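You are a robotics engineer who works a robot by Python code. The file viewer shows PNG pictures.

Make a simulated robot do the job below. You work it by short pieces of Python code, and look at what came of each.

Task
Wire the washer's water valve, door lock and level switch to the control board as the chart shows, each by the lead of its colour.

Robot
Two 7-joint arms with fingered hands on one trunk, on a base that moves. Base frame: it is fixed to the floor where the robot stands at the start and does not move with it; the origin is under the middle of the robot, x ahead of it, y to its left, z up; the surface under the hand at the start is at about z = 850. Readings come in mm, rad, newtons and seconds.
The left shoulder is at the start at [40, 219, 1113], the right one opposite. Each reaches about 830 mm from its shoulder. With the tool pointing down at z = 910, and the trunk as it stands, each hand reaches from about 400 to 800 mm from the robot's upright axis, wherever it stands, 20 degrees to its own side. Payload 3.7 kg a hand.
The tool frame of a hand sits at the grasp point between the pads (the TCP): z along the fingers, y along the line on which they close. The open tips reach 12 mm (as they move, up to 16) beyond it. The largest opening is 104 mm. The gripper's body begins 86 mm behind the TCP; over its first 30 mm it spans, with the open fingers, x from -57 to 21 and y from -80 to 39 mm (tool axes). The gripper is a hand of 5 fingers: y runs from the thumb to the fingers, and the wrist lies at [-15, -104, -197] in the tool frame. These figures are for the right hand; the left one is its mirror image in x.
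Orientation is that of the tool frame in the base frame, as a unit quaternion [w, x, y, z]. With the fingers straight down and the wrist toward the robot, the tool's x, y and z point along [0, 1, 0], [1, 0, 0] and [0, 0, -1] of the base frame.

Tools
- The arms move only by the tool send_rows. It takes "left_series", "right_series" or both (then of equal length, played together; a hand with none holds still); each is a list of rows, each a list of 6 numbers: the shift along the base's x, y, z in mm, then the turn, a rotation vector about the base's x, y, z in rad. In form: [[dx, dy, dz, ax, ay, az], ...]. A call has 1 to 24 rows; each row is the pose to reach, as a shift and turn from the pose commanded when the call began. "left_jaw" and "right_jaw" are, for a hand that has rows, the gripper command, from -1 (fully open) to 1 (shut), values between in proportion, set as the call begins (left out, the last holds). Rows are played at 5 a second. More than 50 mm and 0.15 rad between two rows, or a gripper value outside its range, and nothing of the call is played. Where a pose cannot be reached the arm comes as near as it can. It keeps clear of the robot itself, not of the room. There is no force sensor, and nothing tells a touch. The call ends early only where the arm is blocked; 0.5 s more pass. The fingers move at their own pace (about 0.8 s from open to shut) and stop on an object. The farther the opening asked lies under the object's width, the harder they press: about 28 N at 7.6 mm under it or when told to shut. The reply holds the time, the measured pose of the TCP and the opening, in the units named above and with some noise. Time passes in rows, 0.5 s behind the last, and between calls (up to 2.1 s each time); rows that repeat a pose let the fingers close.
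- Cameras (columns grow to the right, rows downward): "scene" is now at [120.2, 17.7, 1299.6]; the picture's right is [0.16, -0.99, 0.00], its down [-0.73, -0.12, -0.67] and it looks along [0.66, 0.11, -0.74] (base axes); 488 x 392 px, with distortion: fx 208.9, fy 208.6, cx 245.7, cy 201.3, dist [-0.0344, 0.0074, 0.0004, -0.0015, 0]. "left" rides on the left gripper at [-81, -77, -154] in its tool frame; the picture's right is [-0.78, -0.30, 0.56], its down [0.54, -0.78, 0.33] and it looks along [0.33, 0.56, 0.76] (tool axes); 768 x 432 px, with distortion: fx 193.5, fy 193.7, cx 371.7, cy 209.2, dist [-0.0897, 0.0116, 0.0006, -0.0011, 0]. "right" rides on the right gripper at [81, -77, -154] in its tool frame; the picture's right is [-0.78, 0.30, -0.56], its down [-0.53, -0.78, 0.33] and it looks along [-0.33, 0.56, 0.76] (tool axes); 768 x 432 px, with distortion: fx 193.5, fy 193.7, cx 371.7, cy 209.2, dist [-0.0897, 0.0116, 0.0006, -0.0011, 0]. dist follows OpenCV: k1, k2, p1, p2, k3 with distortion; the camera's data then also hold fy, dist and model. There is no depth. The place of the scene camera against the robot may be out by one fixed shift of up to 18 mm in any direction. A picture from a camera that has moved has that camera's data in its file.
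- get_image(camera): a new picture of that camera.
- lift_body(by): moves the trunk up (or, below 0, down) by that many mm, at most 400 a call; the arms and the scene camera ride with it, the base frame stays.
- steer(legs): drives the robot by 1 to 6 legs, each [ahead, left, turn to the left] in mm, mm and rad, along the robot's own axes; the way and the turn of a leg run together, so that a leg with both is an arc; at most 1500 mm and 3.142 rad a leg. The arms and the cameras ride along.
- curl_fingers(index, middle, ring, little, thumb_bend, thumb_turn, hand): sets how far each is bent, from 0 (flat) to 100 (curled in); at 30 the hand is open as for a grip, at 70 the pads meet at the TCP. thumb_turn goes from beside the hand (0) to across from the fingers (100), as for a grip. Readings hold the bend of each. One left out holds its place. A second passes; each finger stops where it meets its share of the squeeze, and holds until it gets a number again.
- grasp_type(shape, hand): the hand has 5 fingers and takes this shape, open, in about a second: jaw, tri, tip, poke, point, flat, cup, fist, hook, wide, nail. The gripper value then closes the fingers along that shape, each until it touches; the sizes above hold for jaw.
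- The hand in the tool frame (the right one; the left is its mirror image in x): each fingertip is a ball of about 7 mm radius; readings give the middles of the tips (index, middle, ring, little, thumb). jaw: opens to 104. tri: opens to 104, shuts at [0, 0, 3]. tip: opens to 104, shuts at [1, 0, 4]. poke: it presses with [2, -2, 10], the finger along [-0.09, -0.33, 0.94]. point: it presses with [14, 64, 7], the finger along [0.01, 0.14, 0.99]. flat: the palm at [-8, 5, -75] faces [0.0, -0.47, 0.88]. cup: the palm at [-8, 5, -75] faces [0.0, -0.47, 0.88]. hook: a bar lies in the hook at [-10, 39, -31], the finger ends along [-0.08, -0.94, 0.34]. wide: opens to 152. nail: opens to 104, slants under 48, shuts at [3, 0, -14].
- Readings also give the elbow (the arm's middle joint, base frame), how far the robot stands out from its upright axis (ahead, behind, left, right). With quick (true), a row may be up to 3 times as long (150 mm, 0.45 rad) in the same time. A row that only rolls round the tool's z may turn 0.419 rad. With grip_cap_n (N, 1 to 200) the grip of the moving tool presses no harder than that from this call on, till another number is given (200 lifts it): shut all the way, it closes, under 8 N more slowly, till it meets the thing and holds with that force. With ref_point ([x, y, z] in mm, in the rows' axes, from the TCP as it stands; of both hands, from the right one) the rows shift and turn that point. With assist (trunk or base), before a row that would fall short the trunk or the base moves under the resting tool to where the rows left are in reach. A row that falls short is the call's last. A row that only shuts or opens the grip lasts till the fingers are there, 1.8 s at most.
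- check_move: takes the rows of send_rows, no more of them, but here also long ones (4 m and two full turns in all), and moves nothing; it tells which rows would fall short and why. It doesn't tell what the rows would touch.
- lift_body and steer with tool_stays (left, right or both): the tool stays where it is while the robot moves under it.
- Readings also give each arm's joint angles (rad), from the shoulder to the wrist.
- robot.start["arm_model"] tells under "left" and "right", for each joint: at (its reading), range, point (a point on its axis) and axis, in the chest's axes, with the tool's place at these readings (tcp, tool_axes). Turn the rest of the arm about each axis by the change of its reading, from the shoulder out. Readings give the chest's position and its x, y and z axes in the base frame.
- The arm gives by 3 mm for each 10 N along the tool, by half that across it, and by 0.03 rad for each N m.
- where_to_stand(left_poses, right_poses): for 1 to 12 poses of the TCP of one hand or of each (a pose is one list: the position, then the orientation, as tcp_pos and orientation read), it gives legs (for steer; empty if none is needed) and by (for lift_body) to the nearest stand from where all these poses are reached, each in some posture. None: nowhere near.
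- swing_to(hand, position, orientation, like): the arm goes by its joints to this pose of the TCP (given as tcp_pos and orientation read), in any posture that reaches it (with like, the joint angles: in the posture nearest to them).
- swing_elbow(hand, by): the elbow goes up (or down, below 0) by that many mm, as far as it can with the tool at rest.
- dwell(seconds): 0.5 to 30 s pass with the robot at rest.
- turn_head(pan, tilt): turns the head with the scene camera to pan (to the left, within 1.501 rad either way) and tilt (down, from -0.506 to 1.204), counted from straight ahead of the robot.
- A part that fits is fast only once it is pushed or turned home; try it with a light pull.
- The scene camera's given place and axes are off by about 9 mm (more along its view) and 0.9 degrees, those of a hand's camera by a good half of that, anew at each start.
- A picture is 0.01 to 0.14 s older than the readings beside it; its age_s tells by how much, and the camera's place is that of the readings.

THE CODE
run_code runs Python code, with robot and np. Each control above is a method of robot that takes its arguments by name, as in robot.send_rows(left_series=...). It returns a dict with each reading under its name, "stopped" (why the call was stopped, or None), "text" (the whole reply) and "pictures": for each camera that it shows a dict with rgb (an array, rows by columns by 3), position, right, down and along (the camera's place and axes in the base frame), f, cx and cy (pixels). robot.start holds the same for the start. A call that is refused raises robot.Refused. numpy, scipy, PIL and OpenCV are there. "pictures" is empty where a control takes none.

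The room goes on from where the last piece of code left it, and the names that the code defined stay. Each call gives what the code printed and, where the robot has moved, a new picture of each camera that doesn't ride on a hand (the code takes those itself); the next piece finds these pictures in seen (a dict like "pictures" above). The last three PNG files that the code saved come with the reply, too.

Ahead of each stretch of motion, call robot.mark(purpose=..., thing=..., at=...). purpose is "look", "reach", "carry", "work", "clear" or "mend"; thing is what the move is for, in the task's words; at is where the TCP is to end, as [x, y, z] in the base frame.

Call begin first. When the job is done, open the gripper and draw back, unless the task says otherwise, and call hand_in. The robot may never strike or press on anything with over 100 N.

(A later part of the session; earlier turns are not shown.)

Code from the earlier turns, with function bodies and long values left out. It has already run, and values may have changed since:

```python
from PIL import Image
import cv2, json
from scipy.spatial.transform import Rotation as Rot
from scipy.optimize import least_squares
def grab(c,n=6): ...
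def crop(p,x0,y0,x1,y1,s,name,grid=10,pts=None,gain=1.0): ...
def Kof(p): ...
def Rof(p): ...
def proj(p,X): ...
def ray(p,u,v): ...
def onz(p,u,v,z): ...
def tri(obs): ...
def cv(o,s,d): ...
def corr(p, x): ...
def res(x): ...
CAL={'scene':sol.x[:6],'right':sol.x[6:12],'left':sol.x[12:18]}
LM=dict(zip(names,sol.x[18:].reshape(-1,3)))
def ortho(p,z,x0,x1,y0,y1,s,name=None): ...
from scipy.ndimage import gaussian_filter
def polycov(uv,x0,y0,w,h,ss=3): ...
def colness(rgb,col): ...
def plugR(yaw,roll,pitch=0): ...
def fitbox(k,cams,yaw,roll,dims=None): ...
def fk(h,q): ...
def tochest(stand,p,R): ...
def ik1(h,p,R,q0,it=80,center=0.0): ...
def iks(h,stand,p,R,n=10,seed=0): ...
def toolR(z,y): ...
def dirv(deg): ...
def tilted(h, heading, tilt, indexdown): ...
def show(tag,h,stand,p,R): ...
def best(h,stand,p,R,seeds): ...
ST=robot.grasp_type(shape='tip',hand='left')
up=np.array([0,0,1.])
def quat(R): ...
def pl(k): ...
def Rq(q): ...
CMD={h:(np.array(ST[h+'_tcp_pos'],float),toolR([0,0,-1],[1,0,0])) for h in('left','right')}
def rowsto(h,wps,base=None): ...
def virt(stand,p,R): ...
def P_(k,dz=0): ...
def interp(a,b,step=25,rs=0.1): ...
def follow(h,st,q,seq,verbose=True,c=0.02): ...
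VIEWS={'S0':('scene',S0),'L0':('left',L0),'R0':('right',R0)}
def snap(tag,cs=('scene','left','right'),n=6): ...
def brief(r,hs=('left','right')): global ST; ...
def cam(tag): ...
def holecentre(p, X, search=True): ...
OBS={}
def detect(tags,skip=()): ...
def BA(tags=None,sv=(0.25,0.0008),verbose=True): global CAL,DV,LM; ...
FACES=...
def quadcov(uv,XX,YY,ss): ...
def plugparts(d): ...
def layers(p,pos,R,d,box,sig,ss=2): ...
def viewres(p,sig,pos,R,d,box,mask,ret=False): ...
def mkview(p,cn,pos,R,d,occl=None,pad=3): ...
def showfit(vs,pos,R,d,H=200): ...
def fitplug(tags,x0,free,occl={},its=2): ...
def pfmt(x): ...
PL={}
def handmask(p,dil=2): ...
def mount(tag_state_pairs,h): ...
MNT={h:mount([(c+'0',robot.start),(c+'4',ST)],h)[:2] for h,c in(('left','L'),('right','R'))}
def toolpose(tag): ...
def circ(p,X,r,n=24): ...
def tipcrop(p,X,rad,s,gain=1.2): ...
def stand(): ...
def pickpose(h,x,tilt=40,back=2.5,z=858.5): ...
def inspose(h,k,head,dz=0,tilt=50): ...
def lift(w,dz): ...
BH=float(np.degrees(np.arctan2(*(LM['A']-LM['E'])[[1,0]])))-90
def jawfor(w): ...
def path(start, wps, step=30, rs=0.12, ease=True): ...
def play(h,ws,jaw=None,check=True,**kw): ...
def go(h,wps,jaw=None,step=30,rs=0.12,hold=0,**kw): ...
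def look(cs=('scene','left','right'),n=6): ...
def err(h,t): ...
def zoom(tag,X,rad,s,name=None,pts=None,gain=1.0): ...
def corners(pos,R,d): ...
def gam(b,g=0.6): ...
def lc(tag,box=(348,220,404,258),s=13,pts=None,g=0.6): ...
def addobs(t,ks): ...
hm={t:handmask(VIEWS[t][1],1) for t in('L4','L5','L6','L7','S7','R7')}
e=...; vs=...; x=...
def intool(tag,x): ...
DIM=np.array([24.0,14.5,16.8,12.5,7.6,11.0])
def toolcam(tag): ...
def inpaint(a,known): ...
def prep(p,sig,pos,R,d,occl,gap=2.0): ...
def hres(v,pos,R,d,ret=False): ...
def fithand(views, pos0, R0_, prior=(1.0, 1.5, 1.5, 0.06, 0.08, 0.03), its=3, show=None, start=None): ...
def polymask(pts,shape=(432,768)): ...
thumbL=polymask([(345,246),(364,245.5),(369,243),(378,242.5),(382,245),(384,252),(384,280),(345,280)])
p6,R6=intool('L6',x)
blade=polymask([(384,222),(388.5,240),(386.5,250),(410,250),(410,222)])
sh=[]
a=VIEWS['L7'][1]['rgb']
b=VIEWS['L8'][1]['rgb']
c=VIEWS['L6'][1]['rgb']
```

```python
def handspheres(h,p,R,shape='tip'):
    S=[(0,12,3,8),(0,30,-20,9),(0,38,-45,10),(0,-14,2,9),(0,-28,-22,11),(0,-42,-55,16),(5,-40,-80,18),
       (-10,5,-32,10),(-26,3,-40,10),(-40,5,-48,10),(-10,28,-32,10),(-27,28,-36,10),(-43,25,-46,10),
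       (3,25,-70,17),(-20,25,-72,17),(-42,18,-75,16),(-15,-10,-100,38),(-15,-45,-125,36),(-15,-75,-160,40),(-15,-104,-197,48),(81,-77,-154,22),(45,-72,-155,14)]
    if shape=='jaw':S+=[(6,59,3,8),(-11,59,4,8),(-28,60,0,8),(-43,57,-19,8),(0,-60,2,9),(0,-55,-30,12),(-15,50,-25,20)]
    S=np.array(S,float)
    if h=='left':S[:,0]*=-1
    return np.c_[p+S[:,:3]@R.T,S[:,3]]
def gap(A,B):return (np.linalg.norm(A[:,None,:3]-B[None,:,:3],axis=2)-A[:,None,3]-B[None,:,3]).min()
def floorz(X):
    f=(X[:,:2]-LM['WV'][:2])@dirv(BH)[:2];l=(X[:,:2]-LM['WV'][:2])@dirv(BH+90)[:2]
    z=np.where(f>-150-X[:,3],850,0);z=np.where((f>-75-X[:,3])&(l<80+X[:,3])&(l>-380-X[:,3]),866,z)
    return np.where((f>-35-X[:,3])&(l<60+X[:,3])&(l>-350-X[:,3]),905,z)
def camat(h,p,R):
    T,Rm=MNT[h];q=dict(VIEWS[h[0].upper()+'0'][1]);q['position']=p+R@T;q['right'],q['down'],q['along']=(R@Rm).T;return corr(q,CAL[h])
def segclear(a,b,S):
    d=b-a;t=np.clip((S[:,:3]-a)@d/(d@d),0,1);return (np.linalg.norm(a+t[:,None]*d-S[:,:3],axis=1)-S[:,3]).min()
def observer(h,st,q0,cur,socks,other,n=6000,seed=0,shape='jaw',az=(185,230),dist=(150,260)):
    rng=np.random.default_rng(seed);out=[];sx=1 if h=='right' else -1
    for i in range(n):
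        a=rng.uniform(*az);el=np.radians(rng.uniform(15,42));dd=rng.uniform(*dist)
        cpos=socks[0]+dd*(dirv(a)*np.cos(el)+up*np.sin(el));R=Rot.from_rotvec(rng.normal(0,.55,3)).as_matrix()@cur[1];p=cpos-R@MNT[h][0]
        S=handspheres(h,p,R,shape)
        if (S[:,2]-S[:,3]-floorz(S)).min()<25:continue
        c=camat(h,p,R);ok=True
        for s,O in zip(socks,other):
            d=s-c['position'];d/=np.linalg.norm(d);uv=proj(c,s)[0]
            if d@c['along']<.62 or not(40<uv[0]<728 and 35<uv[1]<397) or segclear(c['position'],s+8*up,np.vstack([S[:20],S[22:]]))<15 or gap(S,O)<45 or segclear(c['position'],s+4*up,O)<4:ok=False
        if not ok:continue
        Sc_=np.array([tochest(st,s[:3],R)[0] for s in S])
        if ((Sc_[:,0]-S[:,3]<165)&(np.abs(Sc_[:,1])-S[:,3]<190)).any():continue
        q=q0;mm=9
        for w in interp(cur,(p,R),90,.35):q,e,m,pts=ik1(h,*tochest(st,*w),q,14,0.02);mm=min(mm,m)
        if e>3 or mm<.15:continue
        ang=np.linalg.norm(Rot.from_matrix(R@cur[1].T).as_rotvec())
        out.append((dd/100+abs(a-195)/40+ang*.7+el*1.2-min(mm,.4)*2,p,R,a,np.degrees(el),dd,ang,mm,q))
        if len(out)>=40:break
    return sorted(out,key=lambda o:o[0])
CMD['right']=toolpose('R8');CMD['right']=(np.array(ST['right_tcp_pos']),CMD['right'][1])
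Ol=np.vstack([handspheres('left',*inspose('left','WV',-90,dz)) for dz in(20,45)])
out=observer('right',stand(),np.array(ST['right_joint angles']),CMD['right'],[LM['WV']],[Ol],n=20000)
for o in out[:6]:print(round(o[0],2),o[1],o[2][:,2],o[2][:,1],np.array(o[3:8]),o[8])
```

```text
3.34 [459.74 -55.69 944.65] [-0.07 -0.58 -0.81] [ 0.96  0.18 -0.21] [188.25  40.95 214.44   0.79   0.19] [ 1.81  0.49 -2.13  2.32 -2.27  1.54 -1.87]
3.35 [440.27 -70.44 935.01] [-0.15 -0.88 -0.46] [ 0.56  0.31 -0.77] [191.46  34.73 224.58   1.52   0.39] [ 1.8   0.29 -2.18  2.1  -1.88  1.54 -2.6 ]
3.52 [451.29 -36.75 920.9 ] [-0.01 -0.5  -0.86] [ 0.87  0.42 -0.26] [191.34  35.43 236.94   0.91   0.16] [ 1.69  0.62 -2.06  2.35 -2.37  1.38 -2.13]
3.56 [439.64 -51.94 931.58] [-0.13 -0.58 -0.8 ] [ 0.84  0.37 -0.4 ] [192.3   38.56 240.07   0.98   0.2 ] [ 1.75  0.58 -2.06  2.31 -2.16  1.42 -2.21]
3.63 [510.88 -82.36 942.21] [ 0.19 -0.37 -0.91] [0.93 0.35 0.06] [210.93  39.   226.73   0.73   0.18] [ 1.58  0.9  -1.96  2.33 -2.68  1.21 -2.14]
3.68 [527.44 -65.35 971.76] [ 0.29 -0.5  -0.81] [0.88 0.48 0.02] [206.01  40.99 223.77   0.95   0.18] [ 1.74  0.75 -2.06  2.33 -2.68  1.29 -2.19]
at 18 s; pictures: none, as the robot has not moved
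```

```python
TIP=DIM[0]/2+DIM[3]
def sockR(head):
    # plug axes when seated: x down; y as the tool's y
    y=tilted('left',BH+head,50,True)[:,1];x=-up;return np.c_[x,y,np.cross(x,y)]
def target(k,Rs,ph,Rh,gap_,shift=np.zeros(3)):
    R=Rs@Rh.T;return LM[k]+shift+gap_*up-R@(ph+Rh[:,0]*TIP),R
ph=np.array([-2.1,-0.1,4.3]);Rh=R6@Rot.from_rotvec(np.radians([-1.5,-2,-0.5])).as_matrix()
Rs=sockR(-90);tl=target('WV',Rs,ph,Rh,7)
ob=(out[0][1],out[0][2])
wr=path(CMD['right'],[ob],step=38,rs=0.12);wl=path(CMD['left'],[tl],step=8)
wl=[CMD['left']]*(len(wr)-len(wl))+wl
print(len(wr),min(gap(handspheres('right',*a,'jaw'),handspheres('left',*b)) for a,b in zip(wr,wl)))
def play2(wl,wr,**kw):
    rows=dict(left_series=rowsto('left',wl),right_series=rowsto('right',wr))
    c=robot.check_move(**rows)['text']
    if 'short' in c:print('CHECK',c);raise Exception('unreachable')
    r=robot.send_rows(**rows,**kw);CMD['left']=wl[-1];CMD['right']=wr[-1];brief(r)
    if r['stopped']:print(r['text'])
robot.mark(purpose='carry',thing='blue lead to water valve',at=[float(v) for v in tl[0]])
play2(wl,wr)
t=look();pa,Ra=err('left',t)
def two(t,X,pts=None,r1=36,r2=36):
    Image.fromarray(gam(np.hstack([zoom('L'+t,X,r1,360/r1,pts=pts),zoom('R'+t,X,r2,360/r2,pts=pts)]),0.8)).save('a.png')
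two(t,LM['WV']+12*up);crop(VIEWS['R'+t][1],0,0,768,432,2,'b.png',grid=50);
```

```text
10 88.27425672813244
t 20.6 stopped None base [130.7, 189.5, -0.239] chest [134.1, 190.2, 1211.3]
left [535.1, 108.9, 937.3] [0.283, 0.696, -0.571, 0.332] w 9.1 q [0.813, 0.667, -0.974, 1.721, 1.969, -1.215, -2.306] tips [0.2, 12.9, 4.4] [-1.4, -12.0, 2.8]
right [457.2, -56.8, 944.6] [0.158, 0.585, 0.751, -0.261] w 103.7 q [1.906, 0.435, -2.234, 2.347, -2.255, 1.457, -1.782] tips [6.3, 57.9, 3.0] [0.1, -57.8, 2.0]
actual-cmd [-0.06  0.76 -0.52] rot(mrad) [-2.79  3.37  2.98]
at 21 s; pictures: scene, a.png, b.png
```

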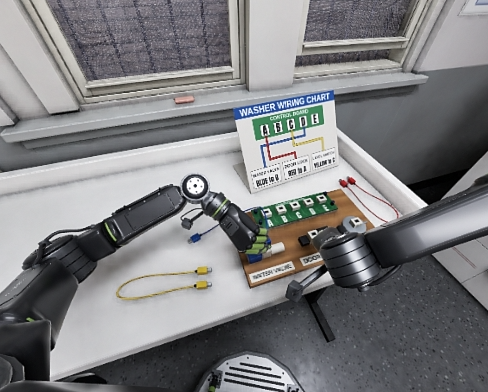

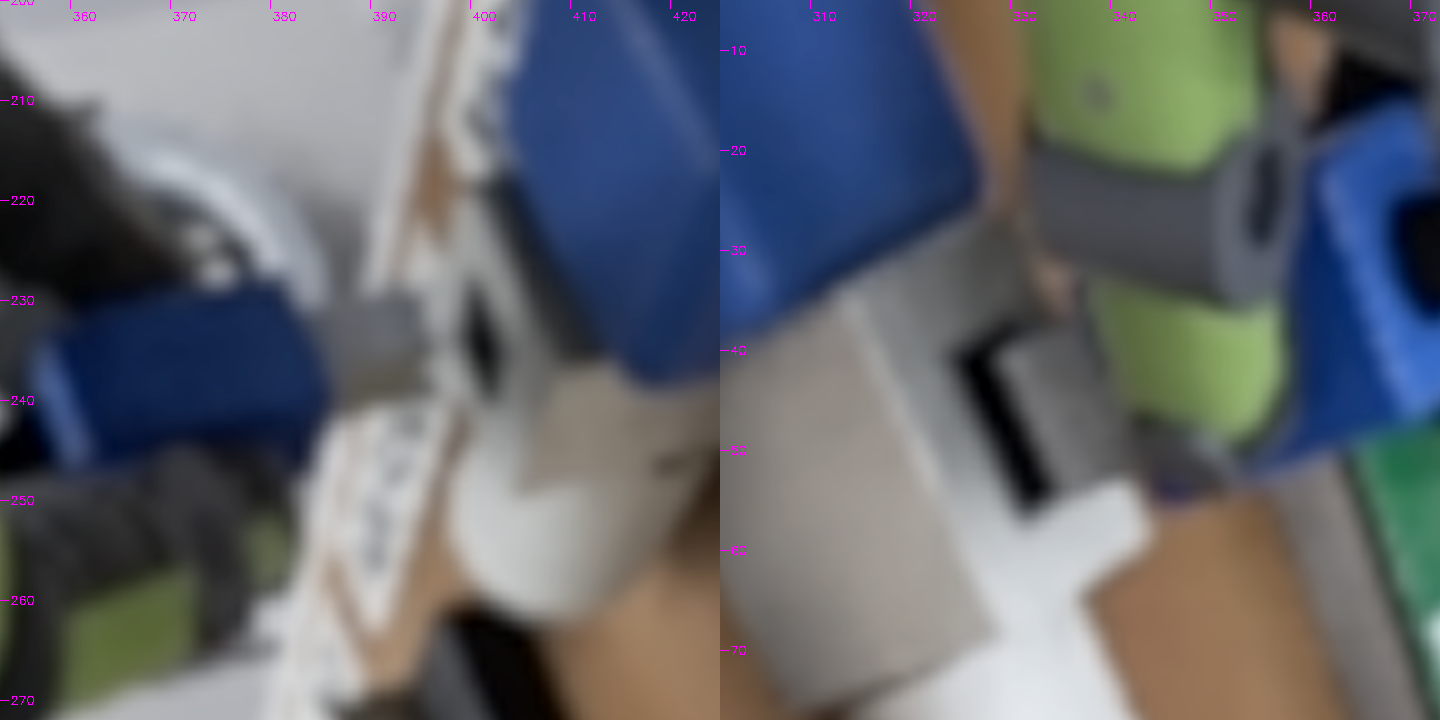

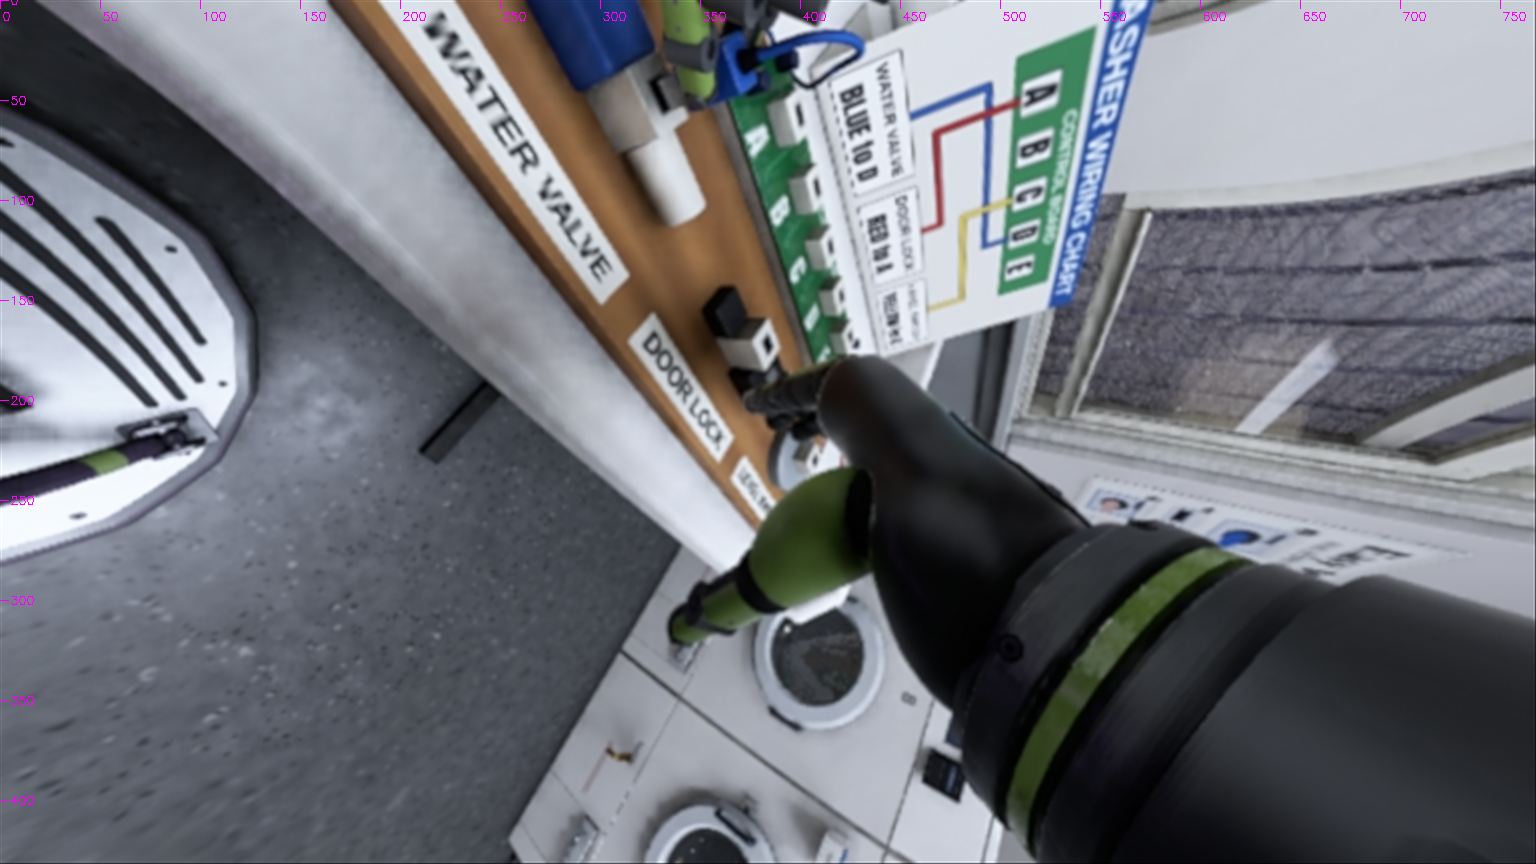

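```python
OBS['R9']={};OBS['L9']={}
addobs('R9',['A','B','C','D','DL']);addobs('L9',['WV'])
BA(verbose=False);print(CAL['left'][:3],np.degrees(CAL['left'][3:]),CAL['right'][:3],np.degrees(CAL['right'][3:]),{k:LM[k] for k in('WV','D')})
def holerect(k,w=8.8,l=12.4):return LM[k]+np.array([[1,1],[1,-1],[-1,-1],[-1,1]])/2*[w,l]@np.array([dirv(BH),dirv(BH+90)])
EDG=[(0,1),(2,3),(4,5),(6,7),(0,2),(1,3),(4,6),(5,7),(0,4),(1,5),(2,6),(3,7)]
def overlay(tag,k,pos,R,rad=26,size=700,cen=None):
    p=cam(tag);u,v=proj(p,LM[k]+10*up if cen is None else cen)[0];x0,y0=int(u)-rad,int(v)-rad;s=size/(2*rad)
    b=gam(crop(p,x0,y0,x0+2*rad,y0+2*rad,s,None,grid=5),0.75).copy()
    def ln(a,c,col):
        A=(proj(p,[a,c])-[x0,y0])*s;cv2.line(b,tuple(np.round(A[0]*8).astype(int).tolist()),tuple(np.round(A[1]*8).astype(int).tolist()),col,1,cv2.LINE_AA,3)
    if k:
        H=holerect(k)
        for i in range(4):ln(H[i],H[(i+1)%4],(0,255,0))
    if pos is not None:
        cl=R.T@(p['position']-pos)
        for V in plugparts(DIM)[2:]:
            W=pos+V@R.T
            for f,nn in FACES:
                nrm=np.cross(V[f[1]]-V[f[0]],V[f[3]]-V[f[0]]);nrm*=np.sign(nrm@nn)
                if nrm@(cl-V[f[0]])>0:
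                    for i in range(4):ln(W[f[i]],W[f[(i+1)%4]],(255,60,60))
    return b
def inworld(tag,ph,Rh):
    tp,tR=toolpose(tag);return tp+tR@ph,tR@Rh
def report(k,pos,R):
    d=pos+R[:,0]*TIP-LM[k];print('tip: fwd %.2f left %.2f up %.2f | axis lean fwd %.1f left %.1f deg | twist %.1f'%(d@dirv(BH),d@dirv(BH+90),d[2],np.degrees(R[:,0]@dirv(BH)),np.degrees(R[:,0]@dirv(BH+90)),(np.degrees(np.arctan2(R[1,1],R[0,1]))-BH+90)%180-90))
pw,Rw=inworld('L9',ph,Rh);report('WV',pw,Rw)
Image.fromarray(np.hstack([overlay('L9','WV',pw,Rw,28,cen=LM['WV']+20*up),overlay('R9','WV',pw,Rw,32,cen=LM['WV']+20*up)])).save('a.png')
```

```text
R9 A shift 3.11 [1.05 1.43]
R9 B shift 3.09 [0.8  1.27]
R9 C shift 3.16 [0.62 1.17]
R9 D shift 3.28 [0.49 1.09]
R9 DL shift 3.23 [1.05 1.07]
L9 WV shift 3.09 [1.16 0.89]
[ 2.16  1.62 -1.2 ] [-0.67  0.45  0.1 ] [ 5.   -3.24 -0.77] [ 0.14 -0.03 -0.52] {'WV': array([536.38, 107.67, 901.54]), 'D': array([697.37, -61.24, 901.78])}
tip: fwd -1.00 left 1.03 up 6.79 | axis lean fwd -0.2 left -0.1 deg | twist 0.1
at 21 s; pictures: a.png
```

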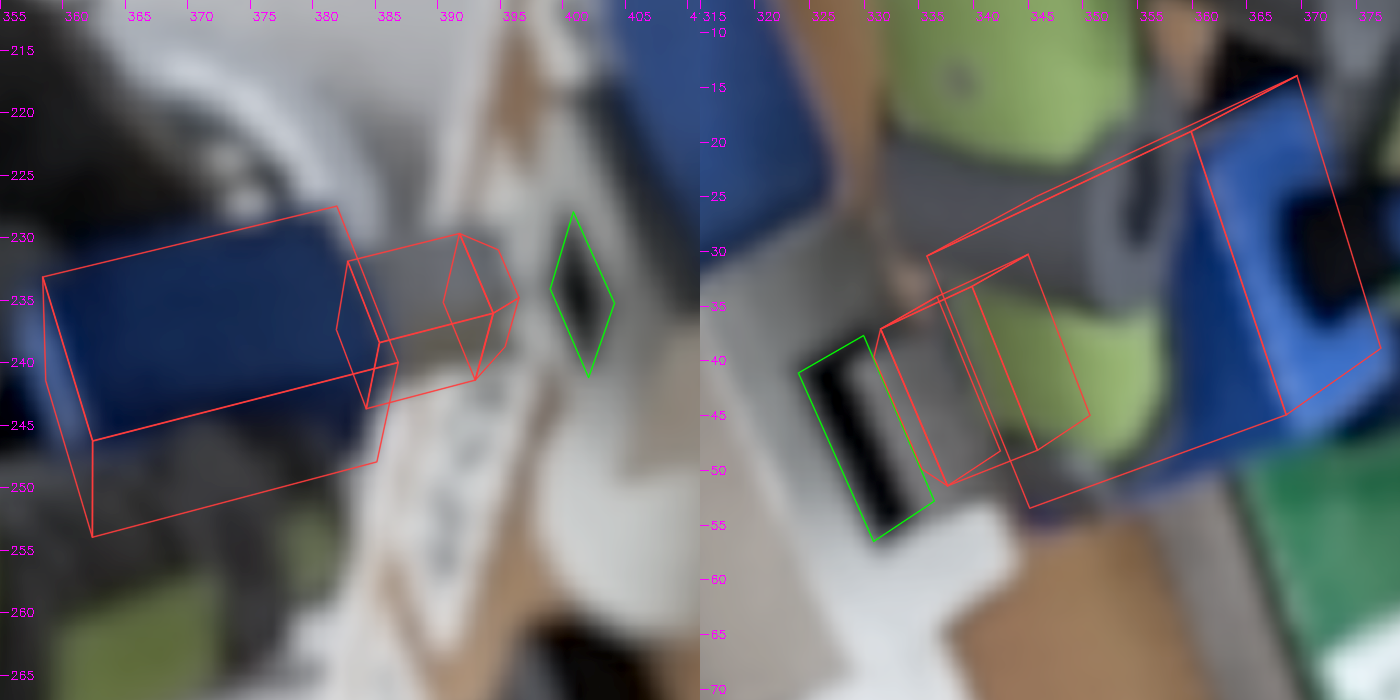

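```python
occR=polymask([(330,0),(362,0),(360,22),(359,45),(356,51),(350,55),(343,55),(338,40),(331,30)])
sh=[]
pw2,Rw2=fithand([(cam('L9'),0.85,thumbL),(cam('R9'),1.0,occR)],pw,Rw,prior=(2,2,2,0.1,0.1,0.1),show=sh,its=4);report('WV',pw2,Rw2)
Image.fromarray(np.hstack(sh)).save('b.png')
Image.fromarray(np.hstack([overlay('L9','WV',pw2,Rw2,28,cen=LM['WV']+20*up),overlay('R9','WV',pw2,Rw2,32,cen=LM['WV']+20*up)])).save('a.png')
```

```text
shift [-0.62  0.99 -1.1 ] rot deg [-7.34 -0.85  1.67] sd [0.08 0.11 0.07] [0.79 0.31 0.4 ] rms 0.73
tip: fwd -2.72 left 0.24 up 7.43 | axis lean fwd -2.0 left 0.6 deg | twist 7.5
at 21 s; pictures: b.png, a.png
```

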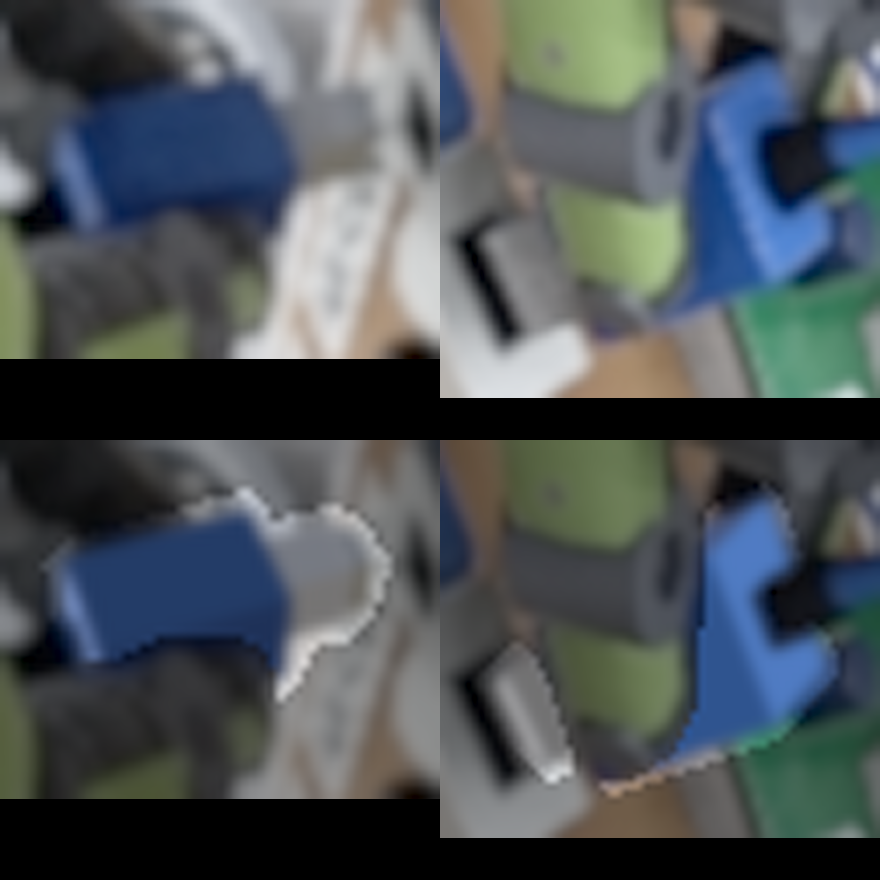

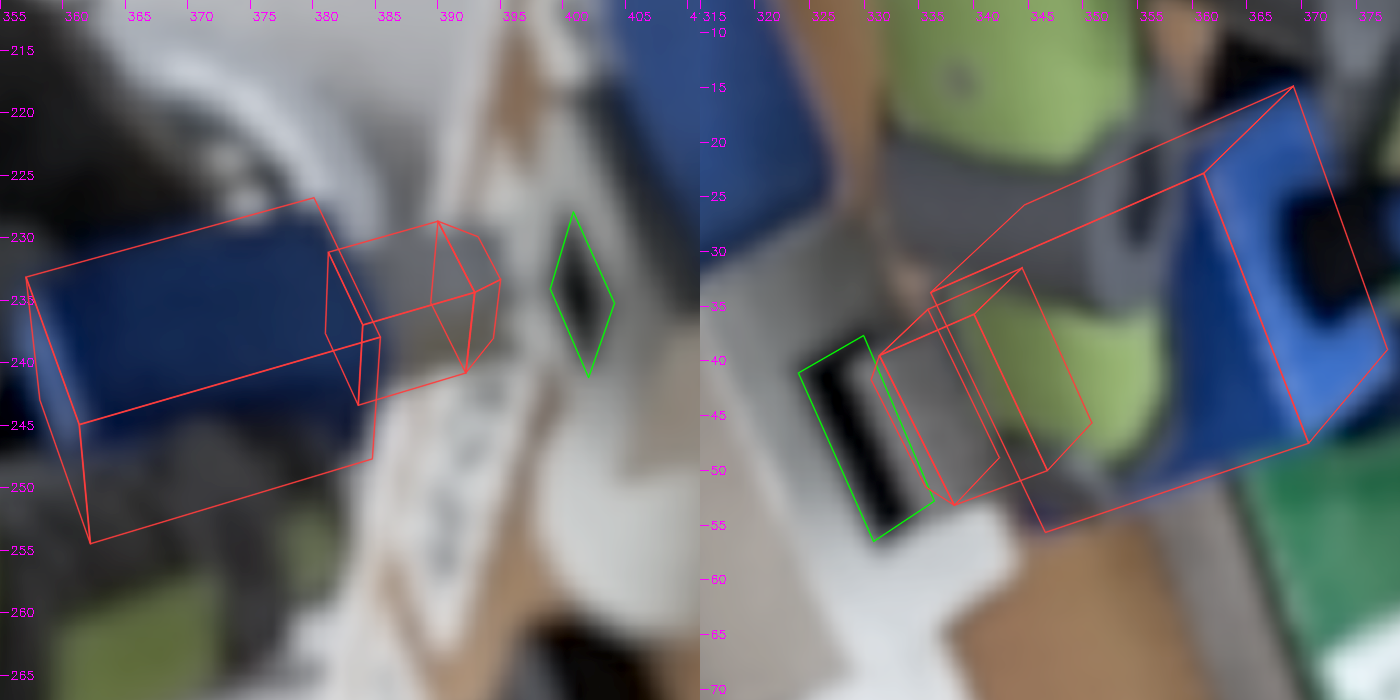

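```python
FW=dirv(BH);LF=dirv(BH+90)
def adjust(w,tip,fwd=0,left=0,dz=0,twist=0,leanf=0,leanl=0):
    # turn about the blade's tip; lean = change of the axis (pointing down) toward fwd / left
    dR=Rot.from_rotvec(np.radians(twist*up-leanf*LF+leanl*FW)).as_matrix()
    return tip+dR@(w[0]-tip)+fwd*FW+left*LF+dz*up,dR@w[1]
tip=pw2+Rw2[:,0]*TIP
w1=adjust(CMD['left'],tip,fwd=2.0,left=-0.5,dz=-3,twist=-3,leanf=1.5)
print((w1[1]@CMD['left'][1].T@-up)@FW)
robot.mark(purpose='work',thing='blue lead into water valve',at=[float(v) for v in lift(w1,-16.5)[0]])
play('left',[w1,lift(w1,-2),lift(w1,-5),lift(w1,-8)])
t=look(('left','right'));pa,Ra=err('left',t)
ph,Rh=[toolpose('L9')[1].T@v for v in((pw+pw2)/2-toolpose('L9')[0],Rot.from_matrix([Rw,Rw2]).mean().as_matrix())]
def view2(t,k,h='left',rads=(28,32)):
    pw,Rw=inworld(h[0].upper()+t,ph,Rh);report(k,pw,Rw)
    Image.fromarray(np.vstack([np.hstack([overlay(c+t,kk,pp,Rw,r_,560,cen=LM[k]+12*up) for c,r_ in zip('LR',rads)]) for kk,pp in((None,None),(k,pw))])).save('a.png')
view2(t,'WV')
```

```text
0.026164988469212596
t 21.9 stopped None base [130.7, 189.5, -0.239] chest [133.9, 190.4, 1211.3]
left [535.9, 109.1, 927.2] [0.284, 0.675, -0.595, 0.331] w 9.0 q [0.82, 0.639, -0.984, 1.67, 1.963, -1.264, -2.375] tips [-0.8, 13.3, 3.4] [-0.5, -12.2, 3.0]
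actual-cmd [-0.59 -0.59  0.5 ] rot(mrad) [-3.22  2.53 -2.16]
tip: fwd -0.17 left -1.25 up -3.31 | axis lean fwd 0.5 left 0.3 deg | twist 0.5
at 22 s; pictures: scene, a.png
```

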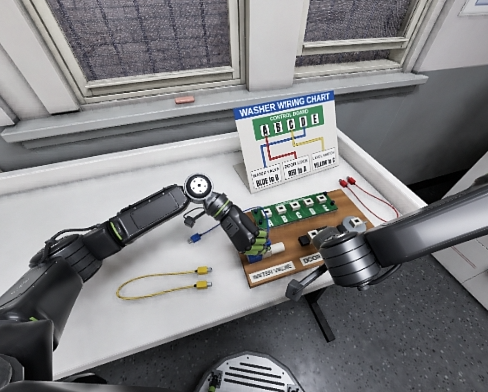

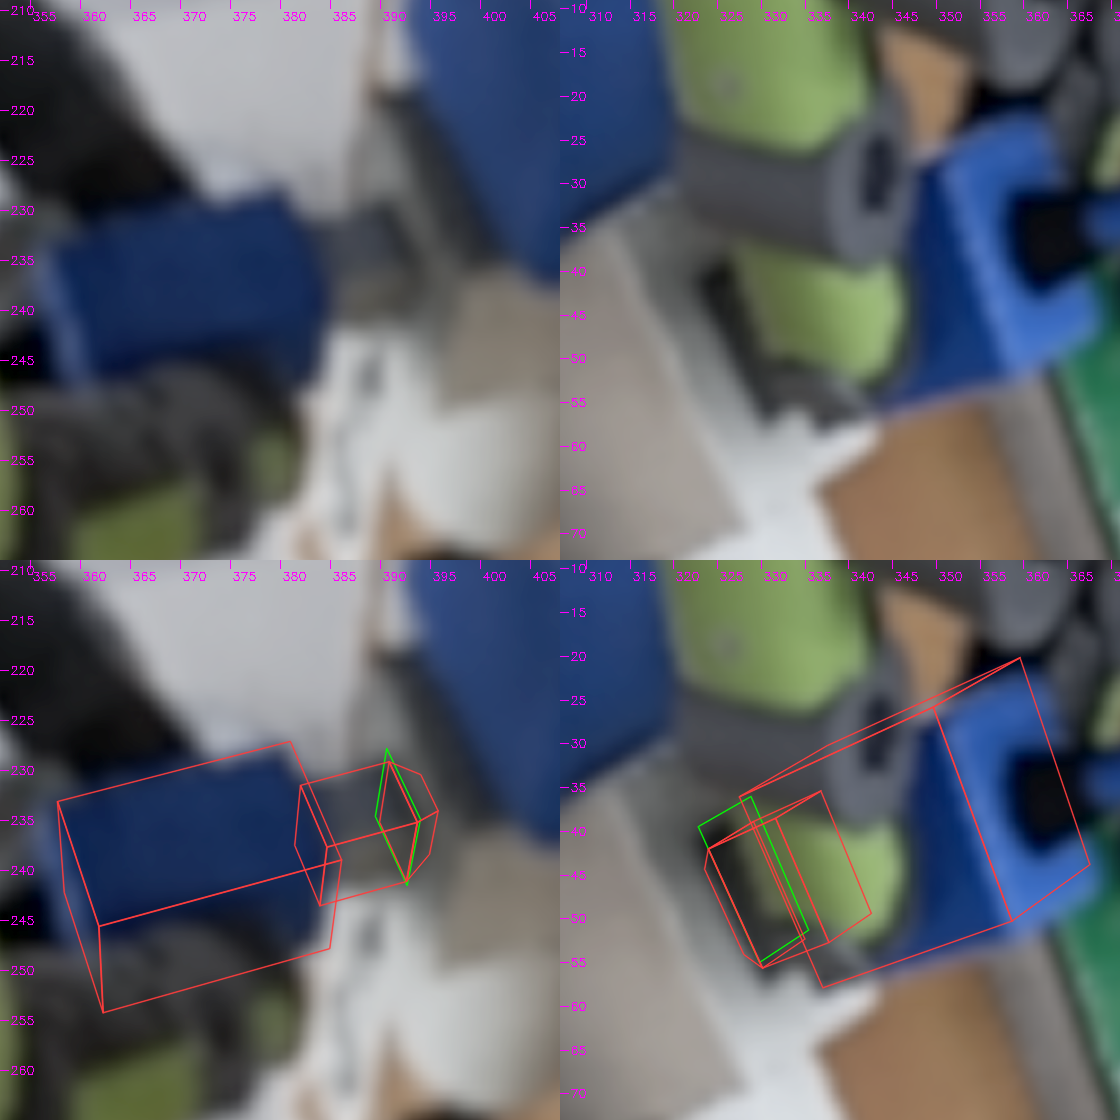

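```python
c=(CMD['left'][0]+0.5*LF,CMD['left'][1])
play('left',[lift(c,-d) for d in(3,6,9,11,12)])
t=look(('left','right'));pa,Ra=err('left',t);view2(t,'WV')
```

```text
t 23.2 stopped None base [130.7, 189.5, -0.239] chest [133.6, 188.8, 1211.2]
left [537.2, 110.2, 921.6] [0.286, 0.675, -0.593, 0.334] w 8.0 q [0.803, 0.639, -0.981, 1.66, 1.962, -1.258, -2.398] tips [-0.8, 13.3, 3.4] [0.1, -11.1, 3.2]
actual-cmd [-0.84  0.42  6.19] rot(mrad) [-10.16  -0.45  -0.77]
tip: fwd -0.14 left 0.08 up -9.61 | axis lean fwd 0.6 left -0.2 deg | twist 0.6
at 23 s; pictures: scene, a.png
```

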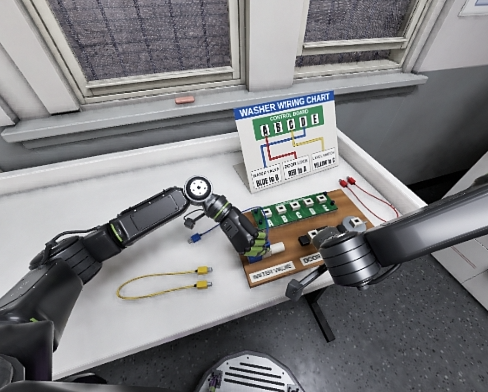

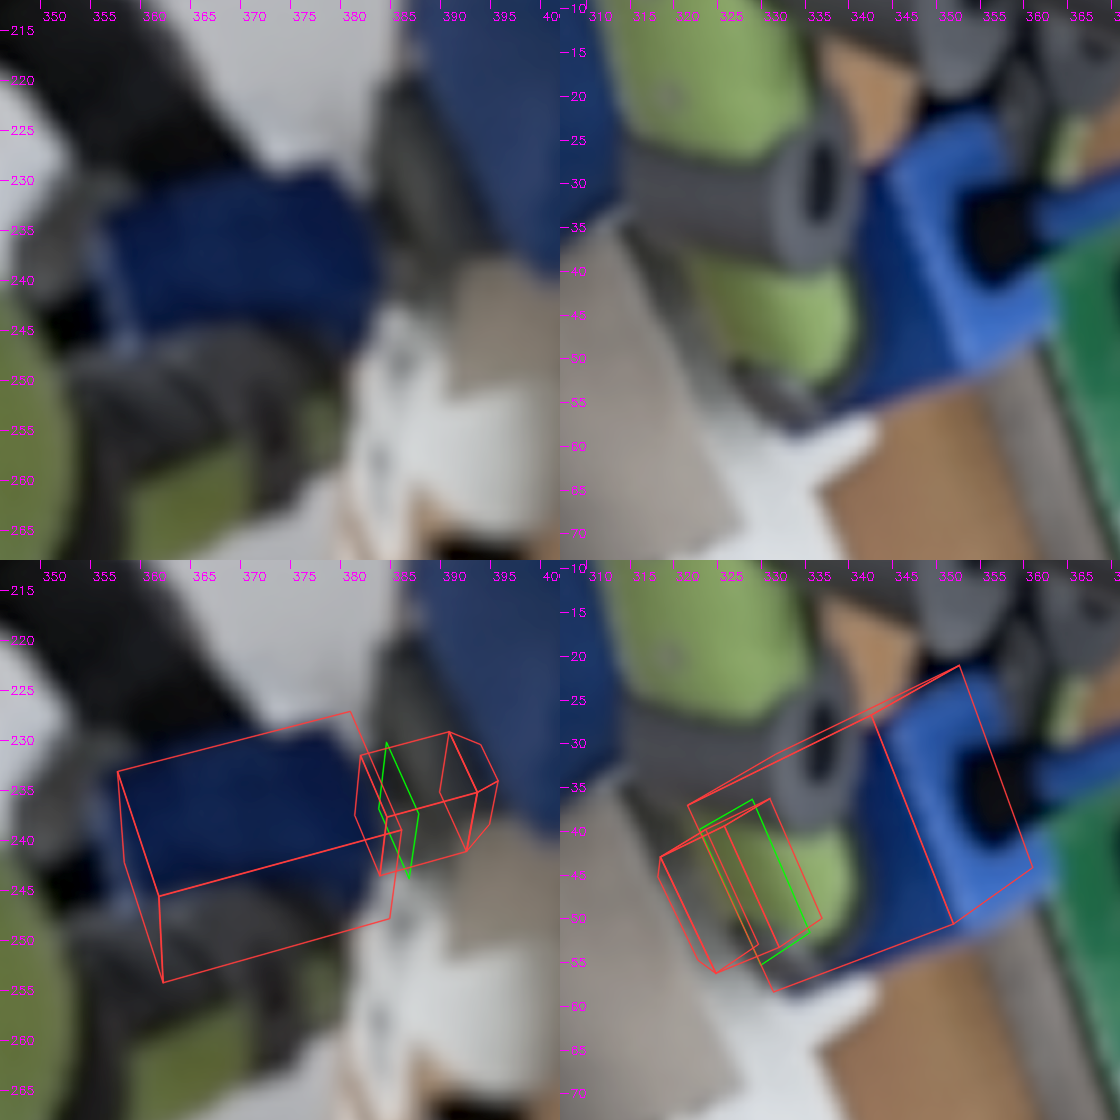

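```python
pw,Rw=inworld('L'+t,ph,Rh)
occR=polymask([(310,0),(345,0),(343,25),(342,50),(336,55),(331,58),(320,60),(305,40)])
nobl=polymask([(381,222),(387,240),(384,250),(410,250),(410,222)])
sh=[]
pw2,Rw2=fithand([(cam('L'+t),0.85,thumbL|nobl),(cam('R'+t),1.0,occR)],pw+2*up,Rw,prior=(3,2,2,0.1,0.1,0.1),show=sh,its=4);report('WV',pw2,Rw2)
Image.fromarray(np.hstack(sh)).save('b.png')
Image.fromarray(np.vstack([np.hstack([lc('L'+k,(365,215,405,255),12,g=0.5) for k in('9','10','11')]),np.hstack([lc('R'+k,(312,25,352,65),12,g=0.6) for k in('9','10','11')])])).save('a.png')
```

```text
shift [-0.56  0.72 -0.81] rot deg [-4.43 -0.86 -3.68] sd [0.15 0.16 0.07] [0.7  0.34 0.57] rms 0.81
tip: fwd 0.69 left -0.29 up -6.99 | axis lean fwd 4.2 left 0.9 deg | twist 5.1
at 23 s; pictures: b.png, a.png
```

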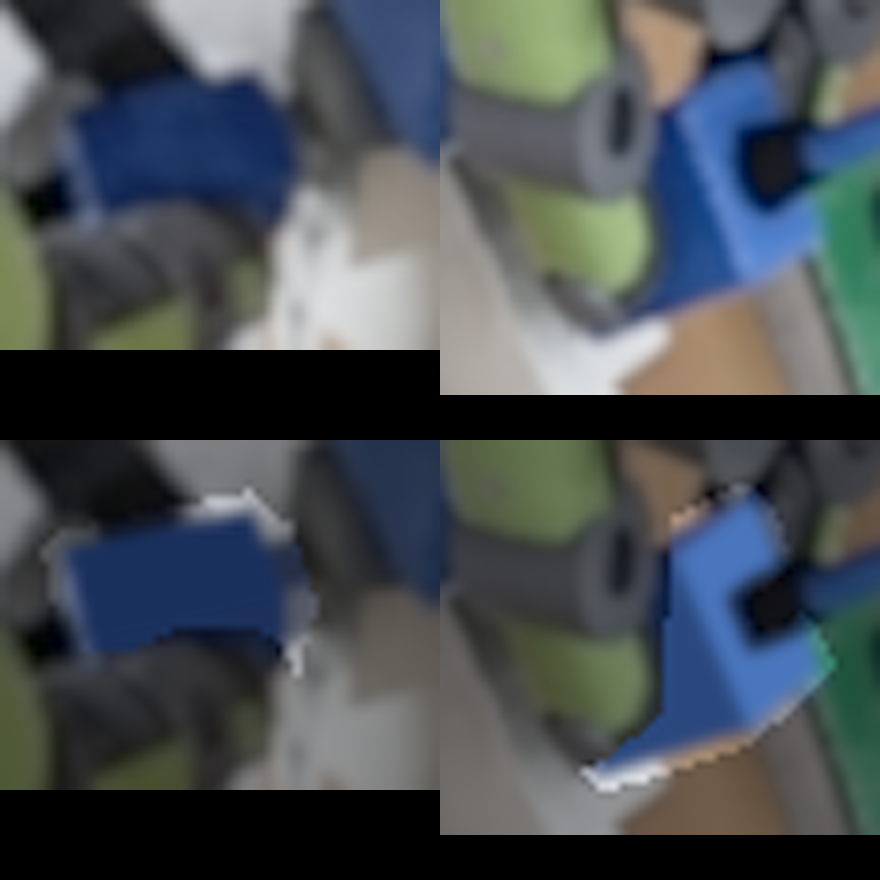

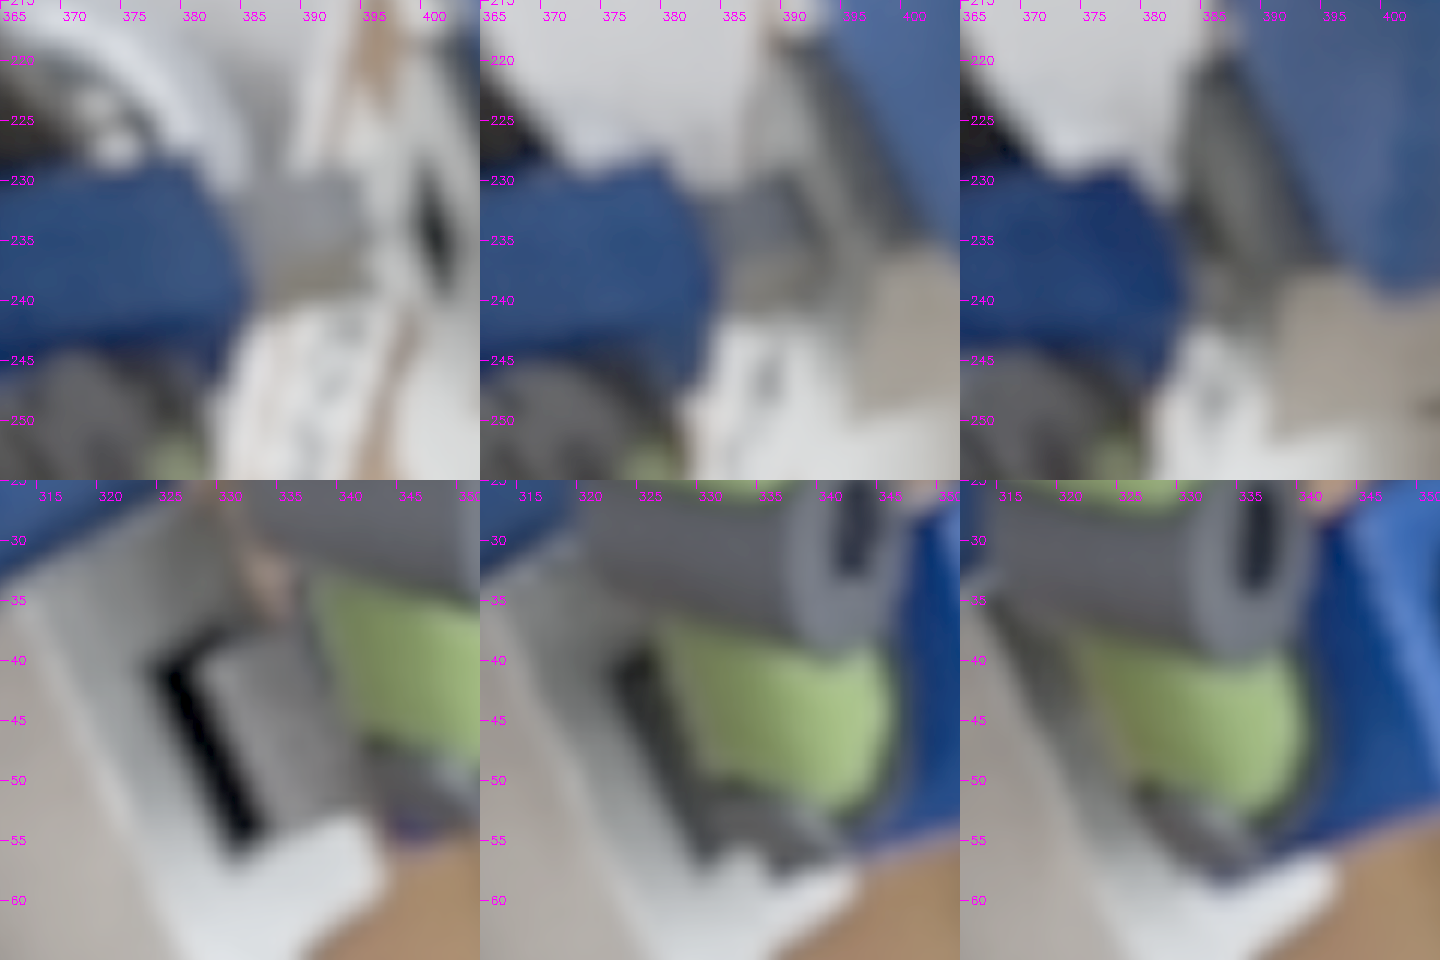

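```python
c=CMD['left']
play('left',[lift(c,-d) for d in(1.5,3,3.5)])
t=look(('left','right'));pa,Ra=err('left',t);view2(t,'WV')
```

```text
t 24.0 stopped None base [130.7, 189.5, -0.239] chest [133.8, 188.7, 1211.1]
left [536.9, 110.5, 917.9] [0.286, 0.674, -0.594, 0.333] w 7.6 q [0.798, 0.635, -0.983, 1.651, 1.96, -1.26, -2.407] tips [-0.8, 13.3, 3.4] [0.1, -11.1, 3.2]
actual-cmd [0.75 1.13 5.23] rot(mrad) [-10.65   4.3   -1.12]
tip: fwd 1.42 left 0.44 up -14.07 | axis lean fwd 0.3 left -0.1 deg | twist 0.6
at 24 s; pictures: scene, a.png
```

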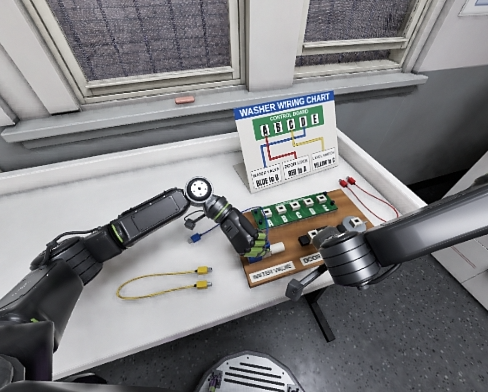

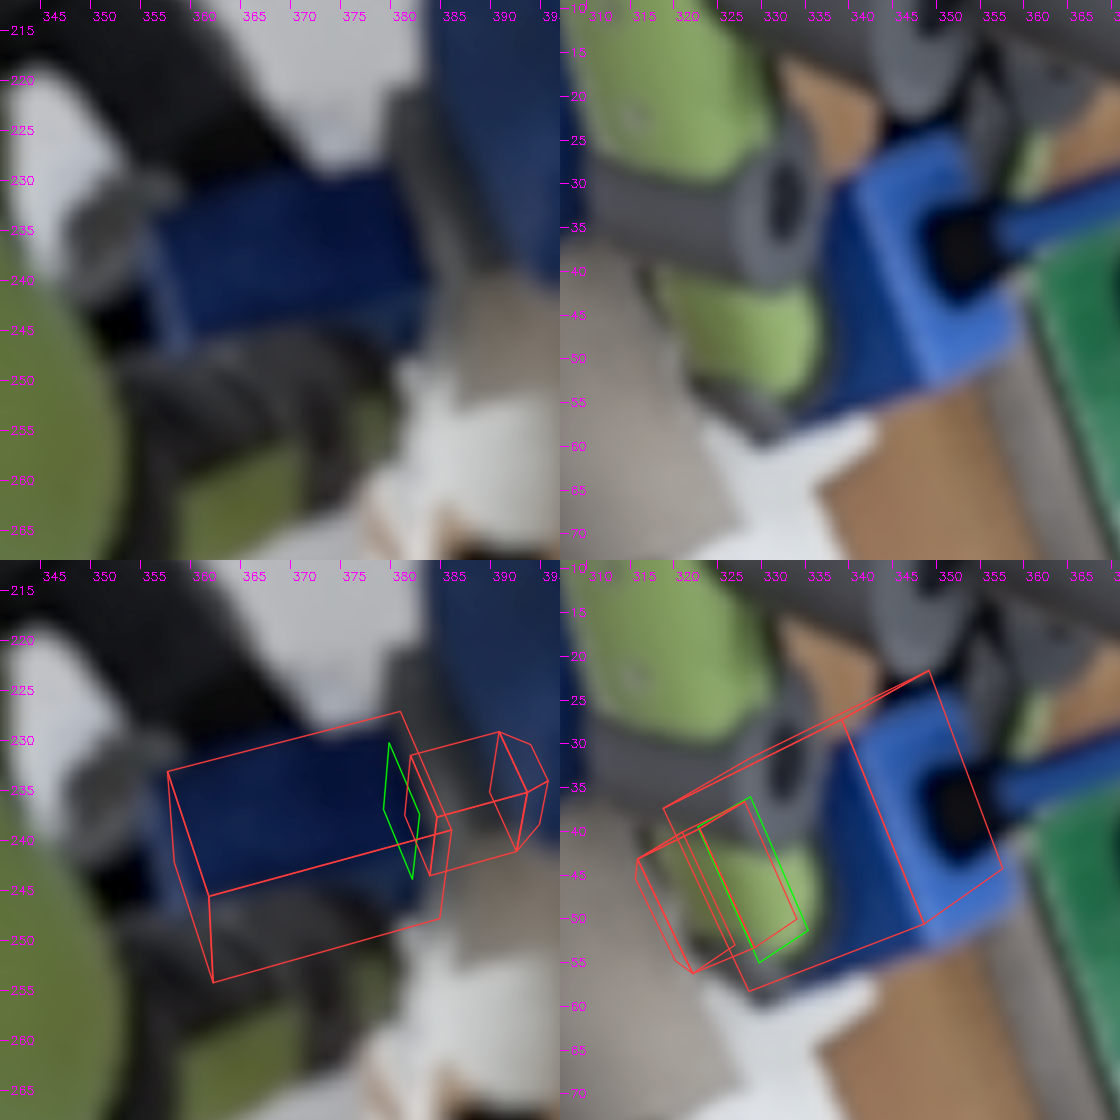

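```python
c=CMD['left']
play('left',[lift(c,-d) for d in(1.5,3,3)])
t=look(('left','right'));pa,Ra=err('left',t)
Image.fromarray(np.vstack([np.hstack([lc('L'+k,(352,215,402,255),9.5,g=0.5) for k in('11','12','13')]),np.hstack([lc('R'+k,(315,20,365,65),9.5,g=0.6) for k in('11','12','13')])])).save('a.png')
```

```text
t 24.7 stopped None base [130.7, 189.5, -0.239] chest [133.4, 189.0, 1211.2]
left [537.0, 110.4, 917.6] [0.286, 0.675, -0.593, 0.334] w 7.6 q [0.798, 0.634, -0.983, 1.649, 1.958, -1.26, -2.41] tips [-0.8, 13.3, 3.4] [0.1, -11.1, 3.2]
actual-cmd [0.77 1.05 8.  ] rot(mrad) [-12.51   3.03  -0.68]
at 25 s; pictures: scene, a.png
```

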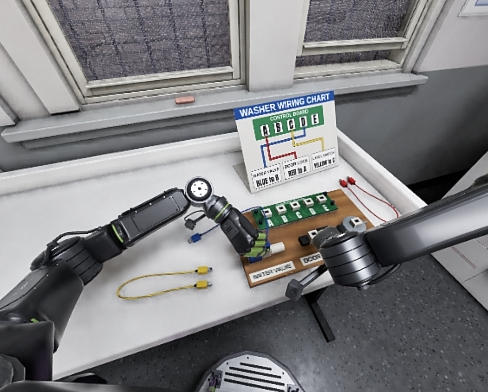

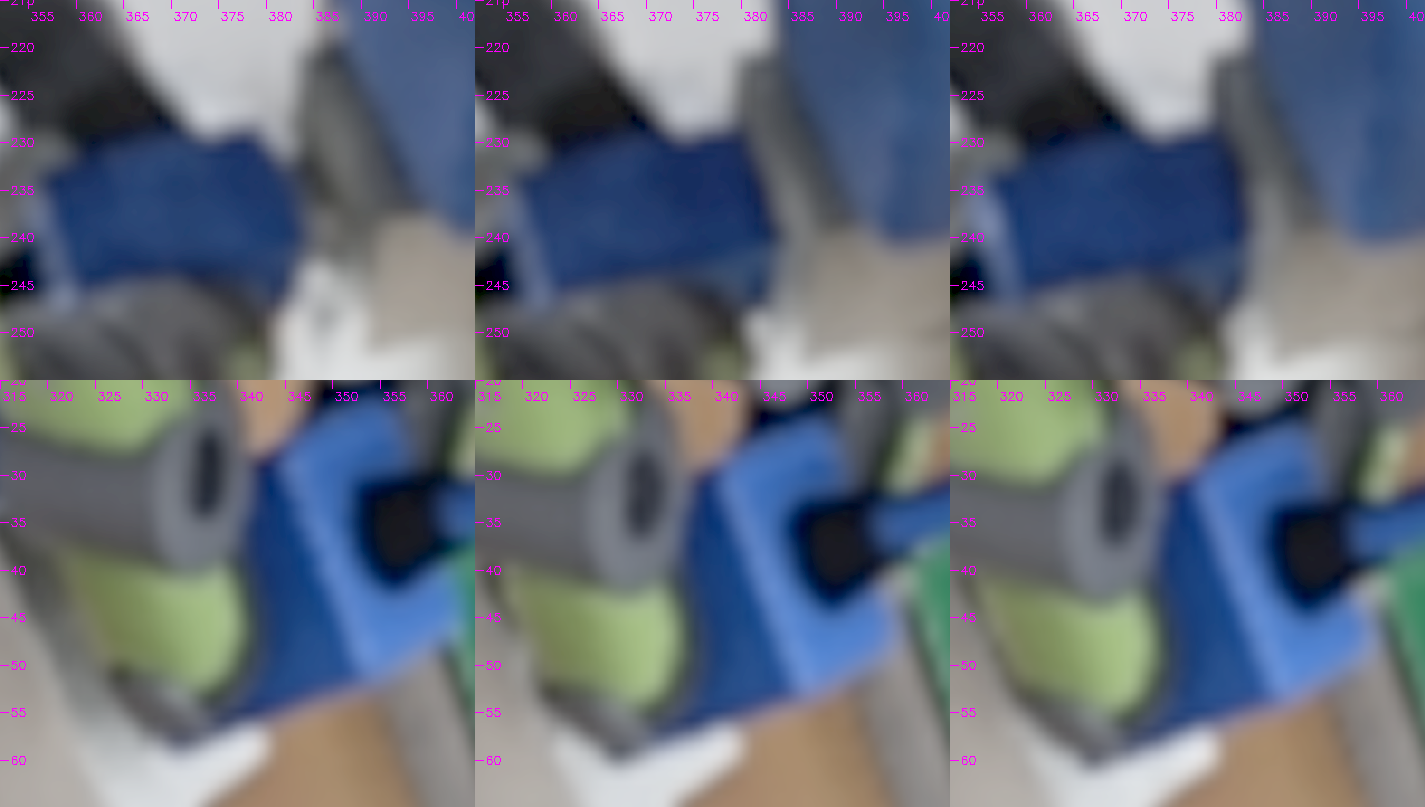

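```python
c=CMD['left'];c=(c[0]+[0.6,0.6,0],c[1])
robot.mark(purpose='work',thing='light pull on the blue plug in the water valve',at=[float(v) for v in lift(c,11.5)[0]])
play('left',[lift(c,d) for d in(4,8,10.5,11.5)])
t=look();pa,Ra=err('left',t)
Image.fromarray(np.vstack([np.hstack([lc('L'+k,(352,215,402,255),12,g=0.5) for k in('13',t)]),np.hstack([lc('R'+k,(315,20,365,65),12,g=0.6) for k in('13',t)])])).save('a.png')
crop(VIEWS['S'+t][1],150,160,290,280,9,'b.png');
```

```text
t 26.0 stopped None base [130.7, 189.5, -0.239] chest [134.8, 187.9, 1213.1]
left [537.1, 109.5, 918.9] [0.284, 0.676, -0.596, 0.329] w 7.6 q [0.819, 0.641, -1.004, 1.656, 1.967, -1.255, -2.398] tips [-0.8, 12.5, 3.5] [-3.0, -12.2, 2.7]
actual-cmd [-0.63 -0.8  -0.57] rot(mrad) [-0.29  3.43 -5.57]
at 26 s; pictures: scene, a.png, b.png
```

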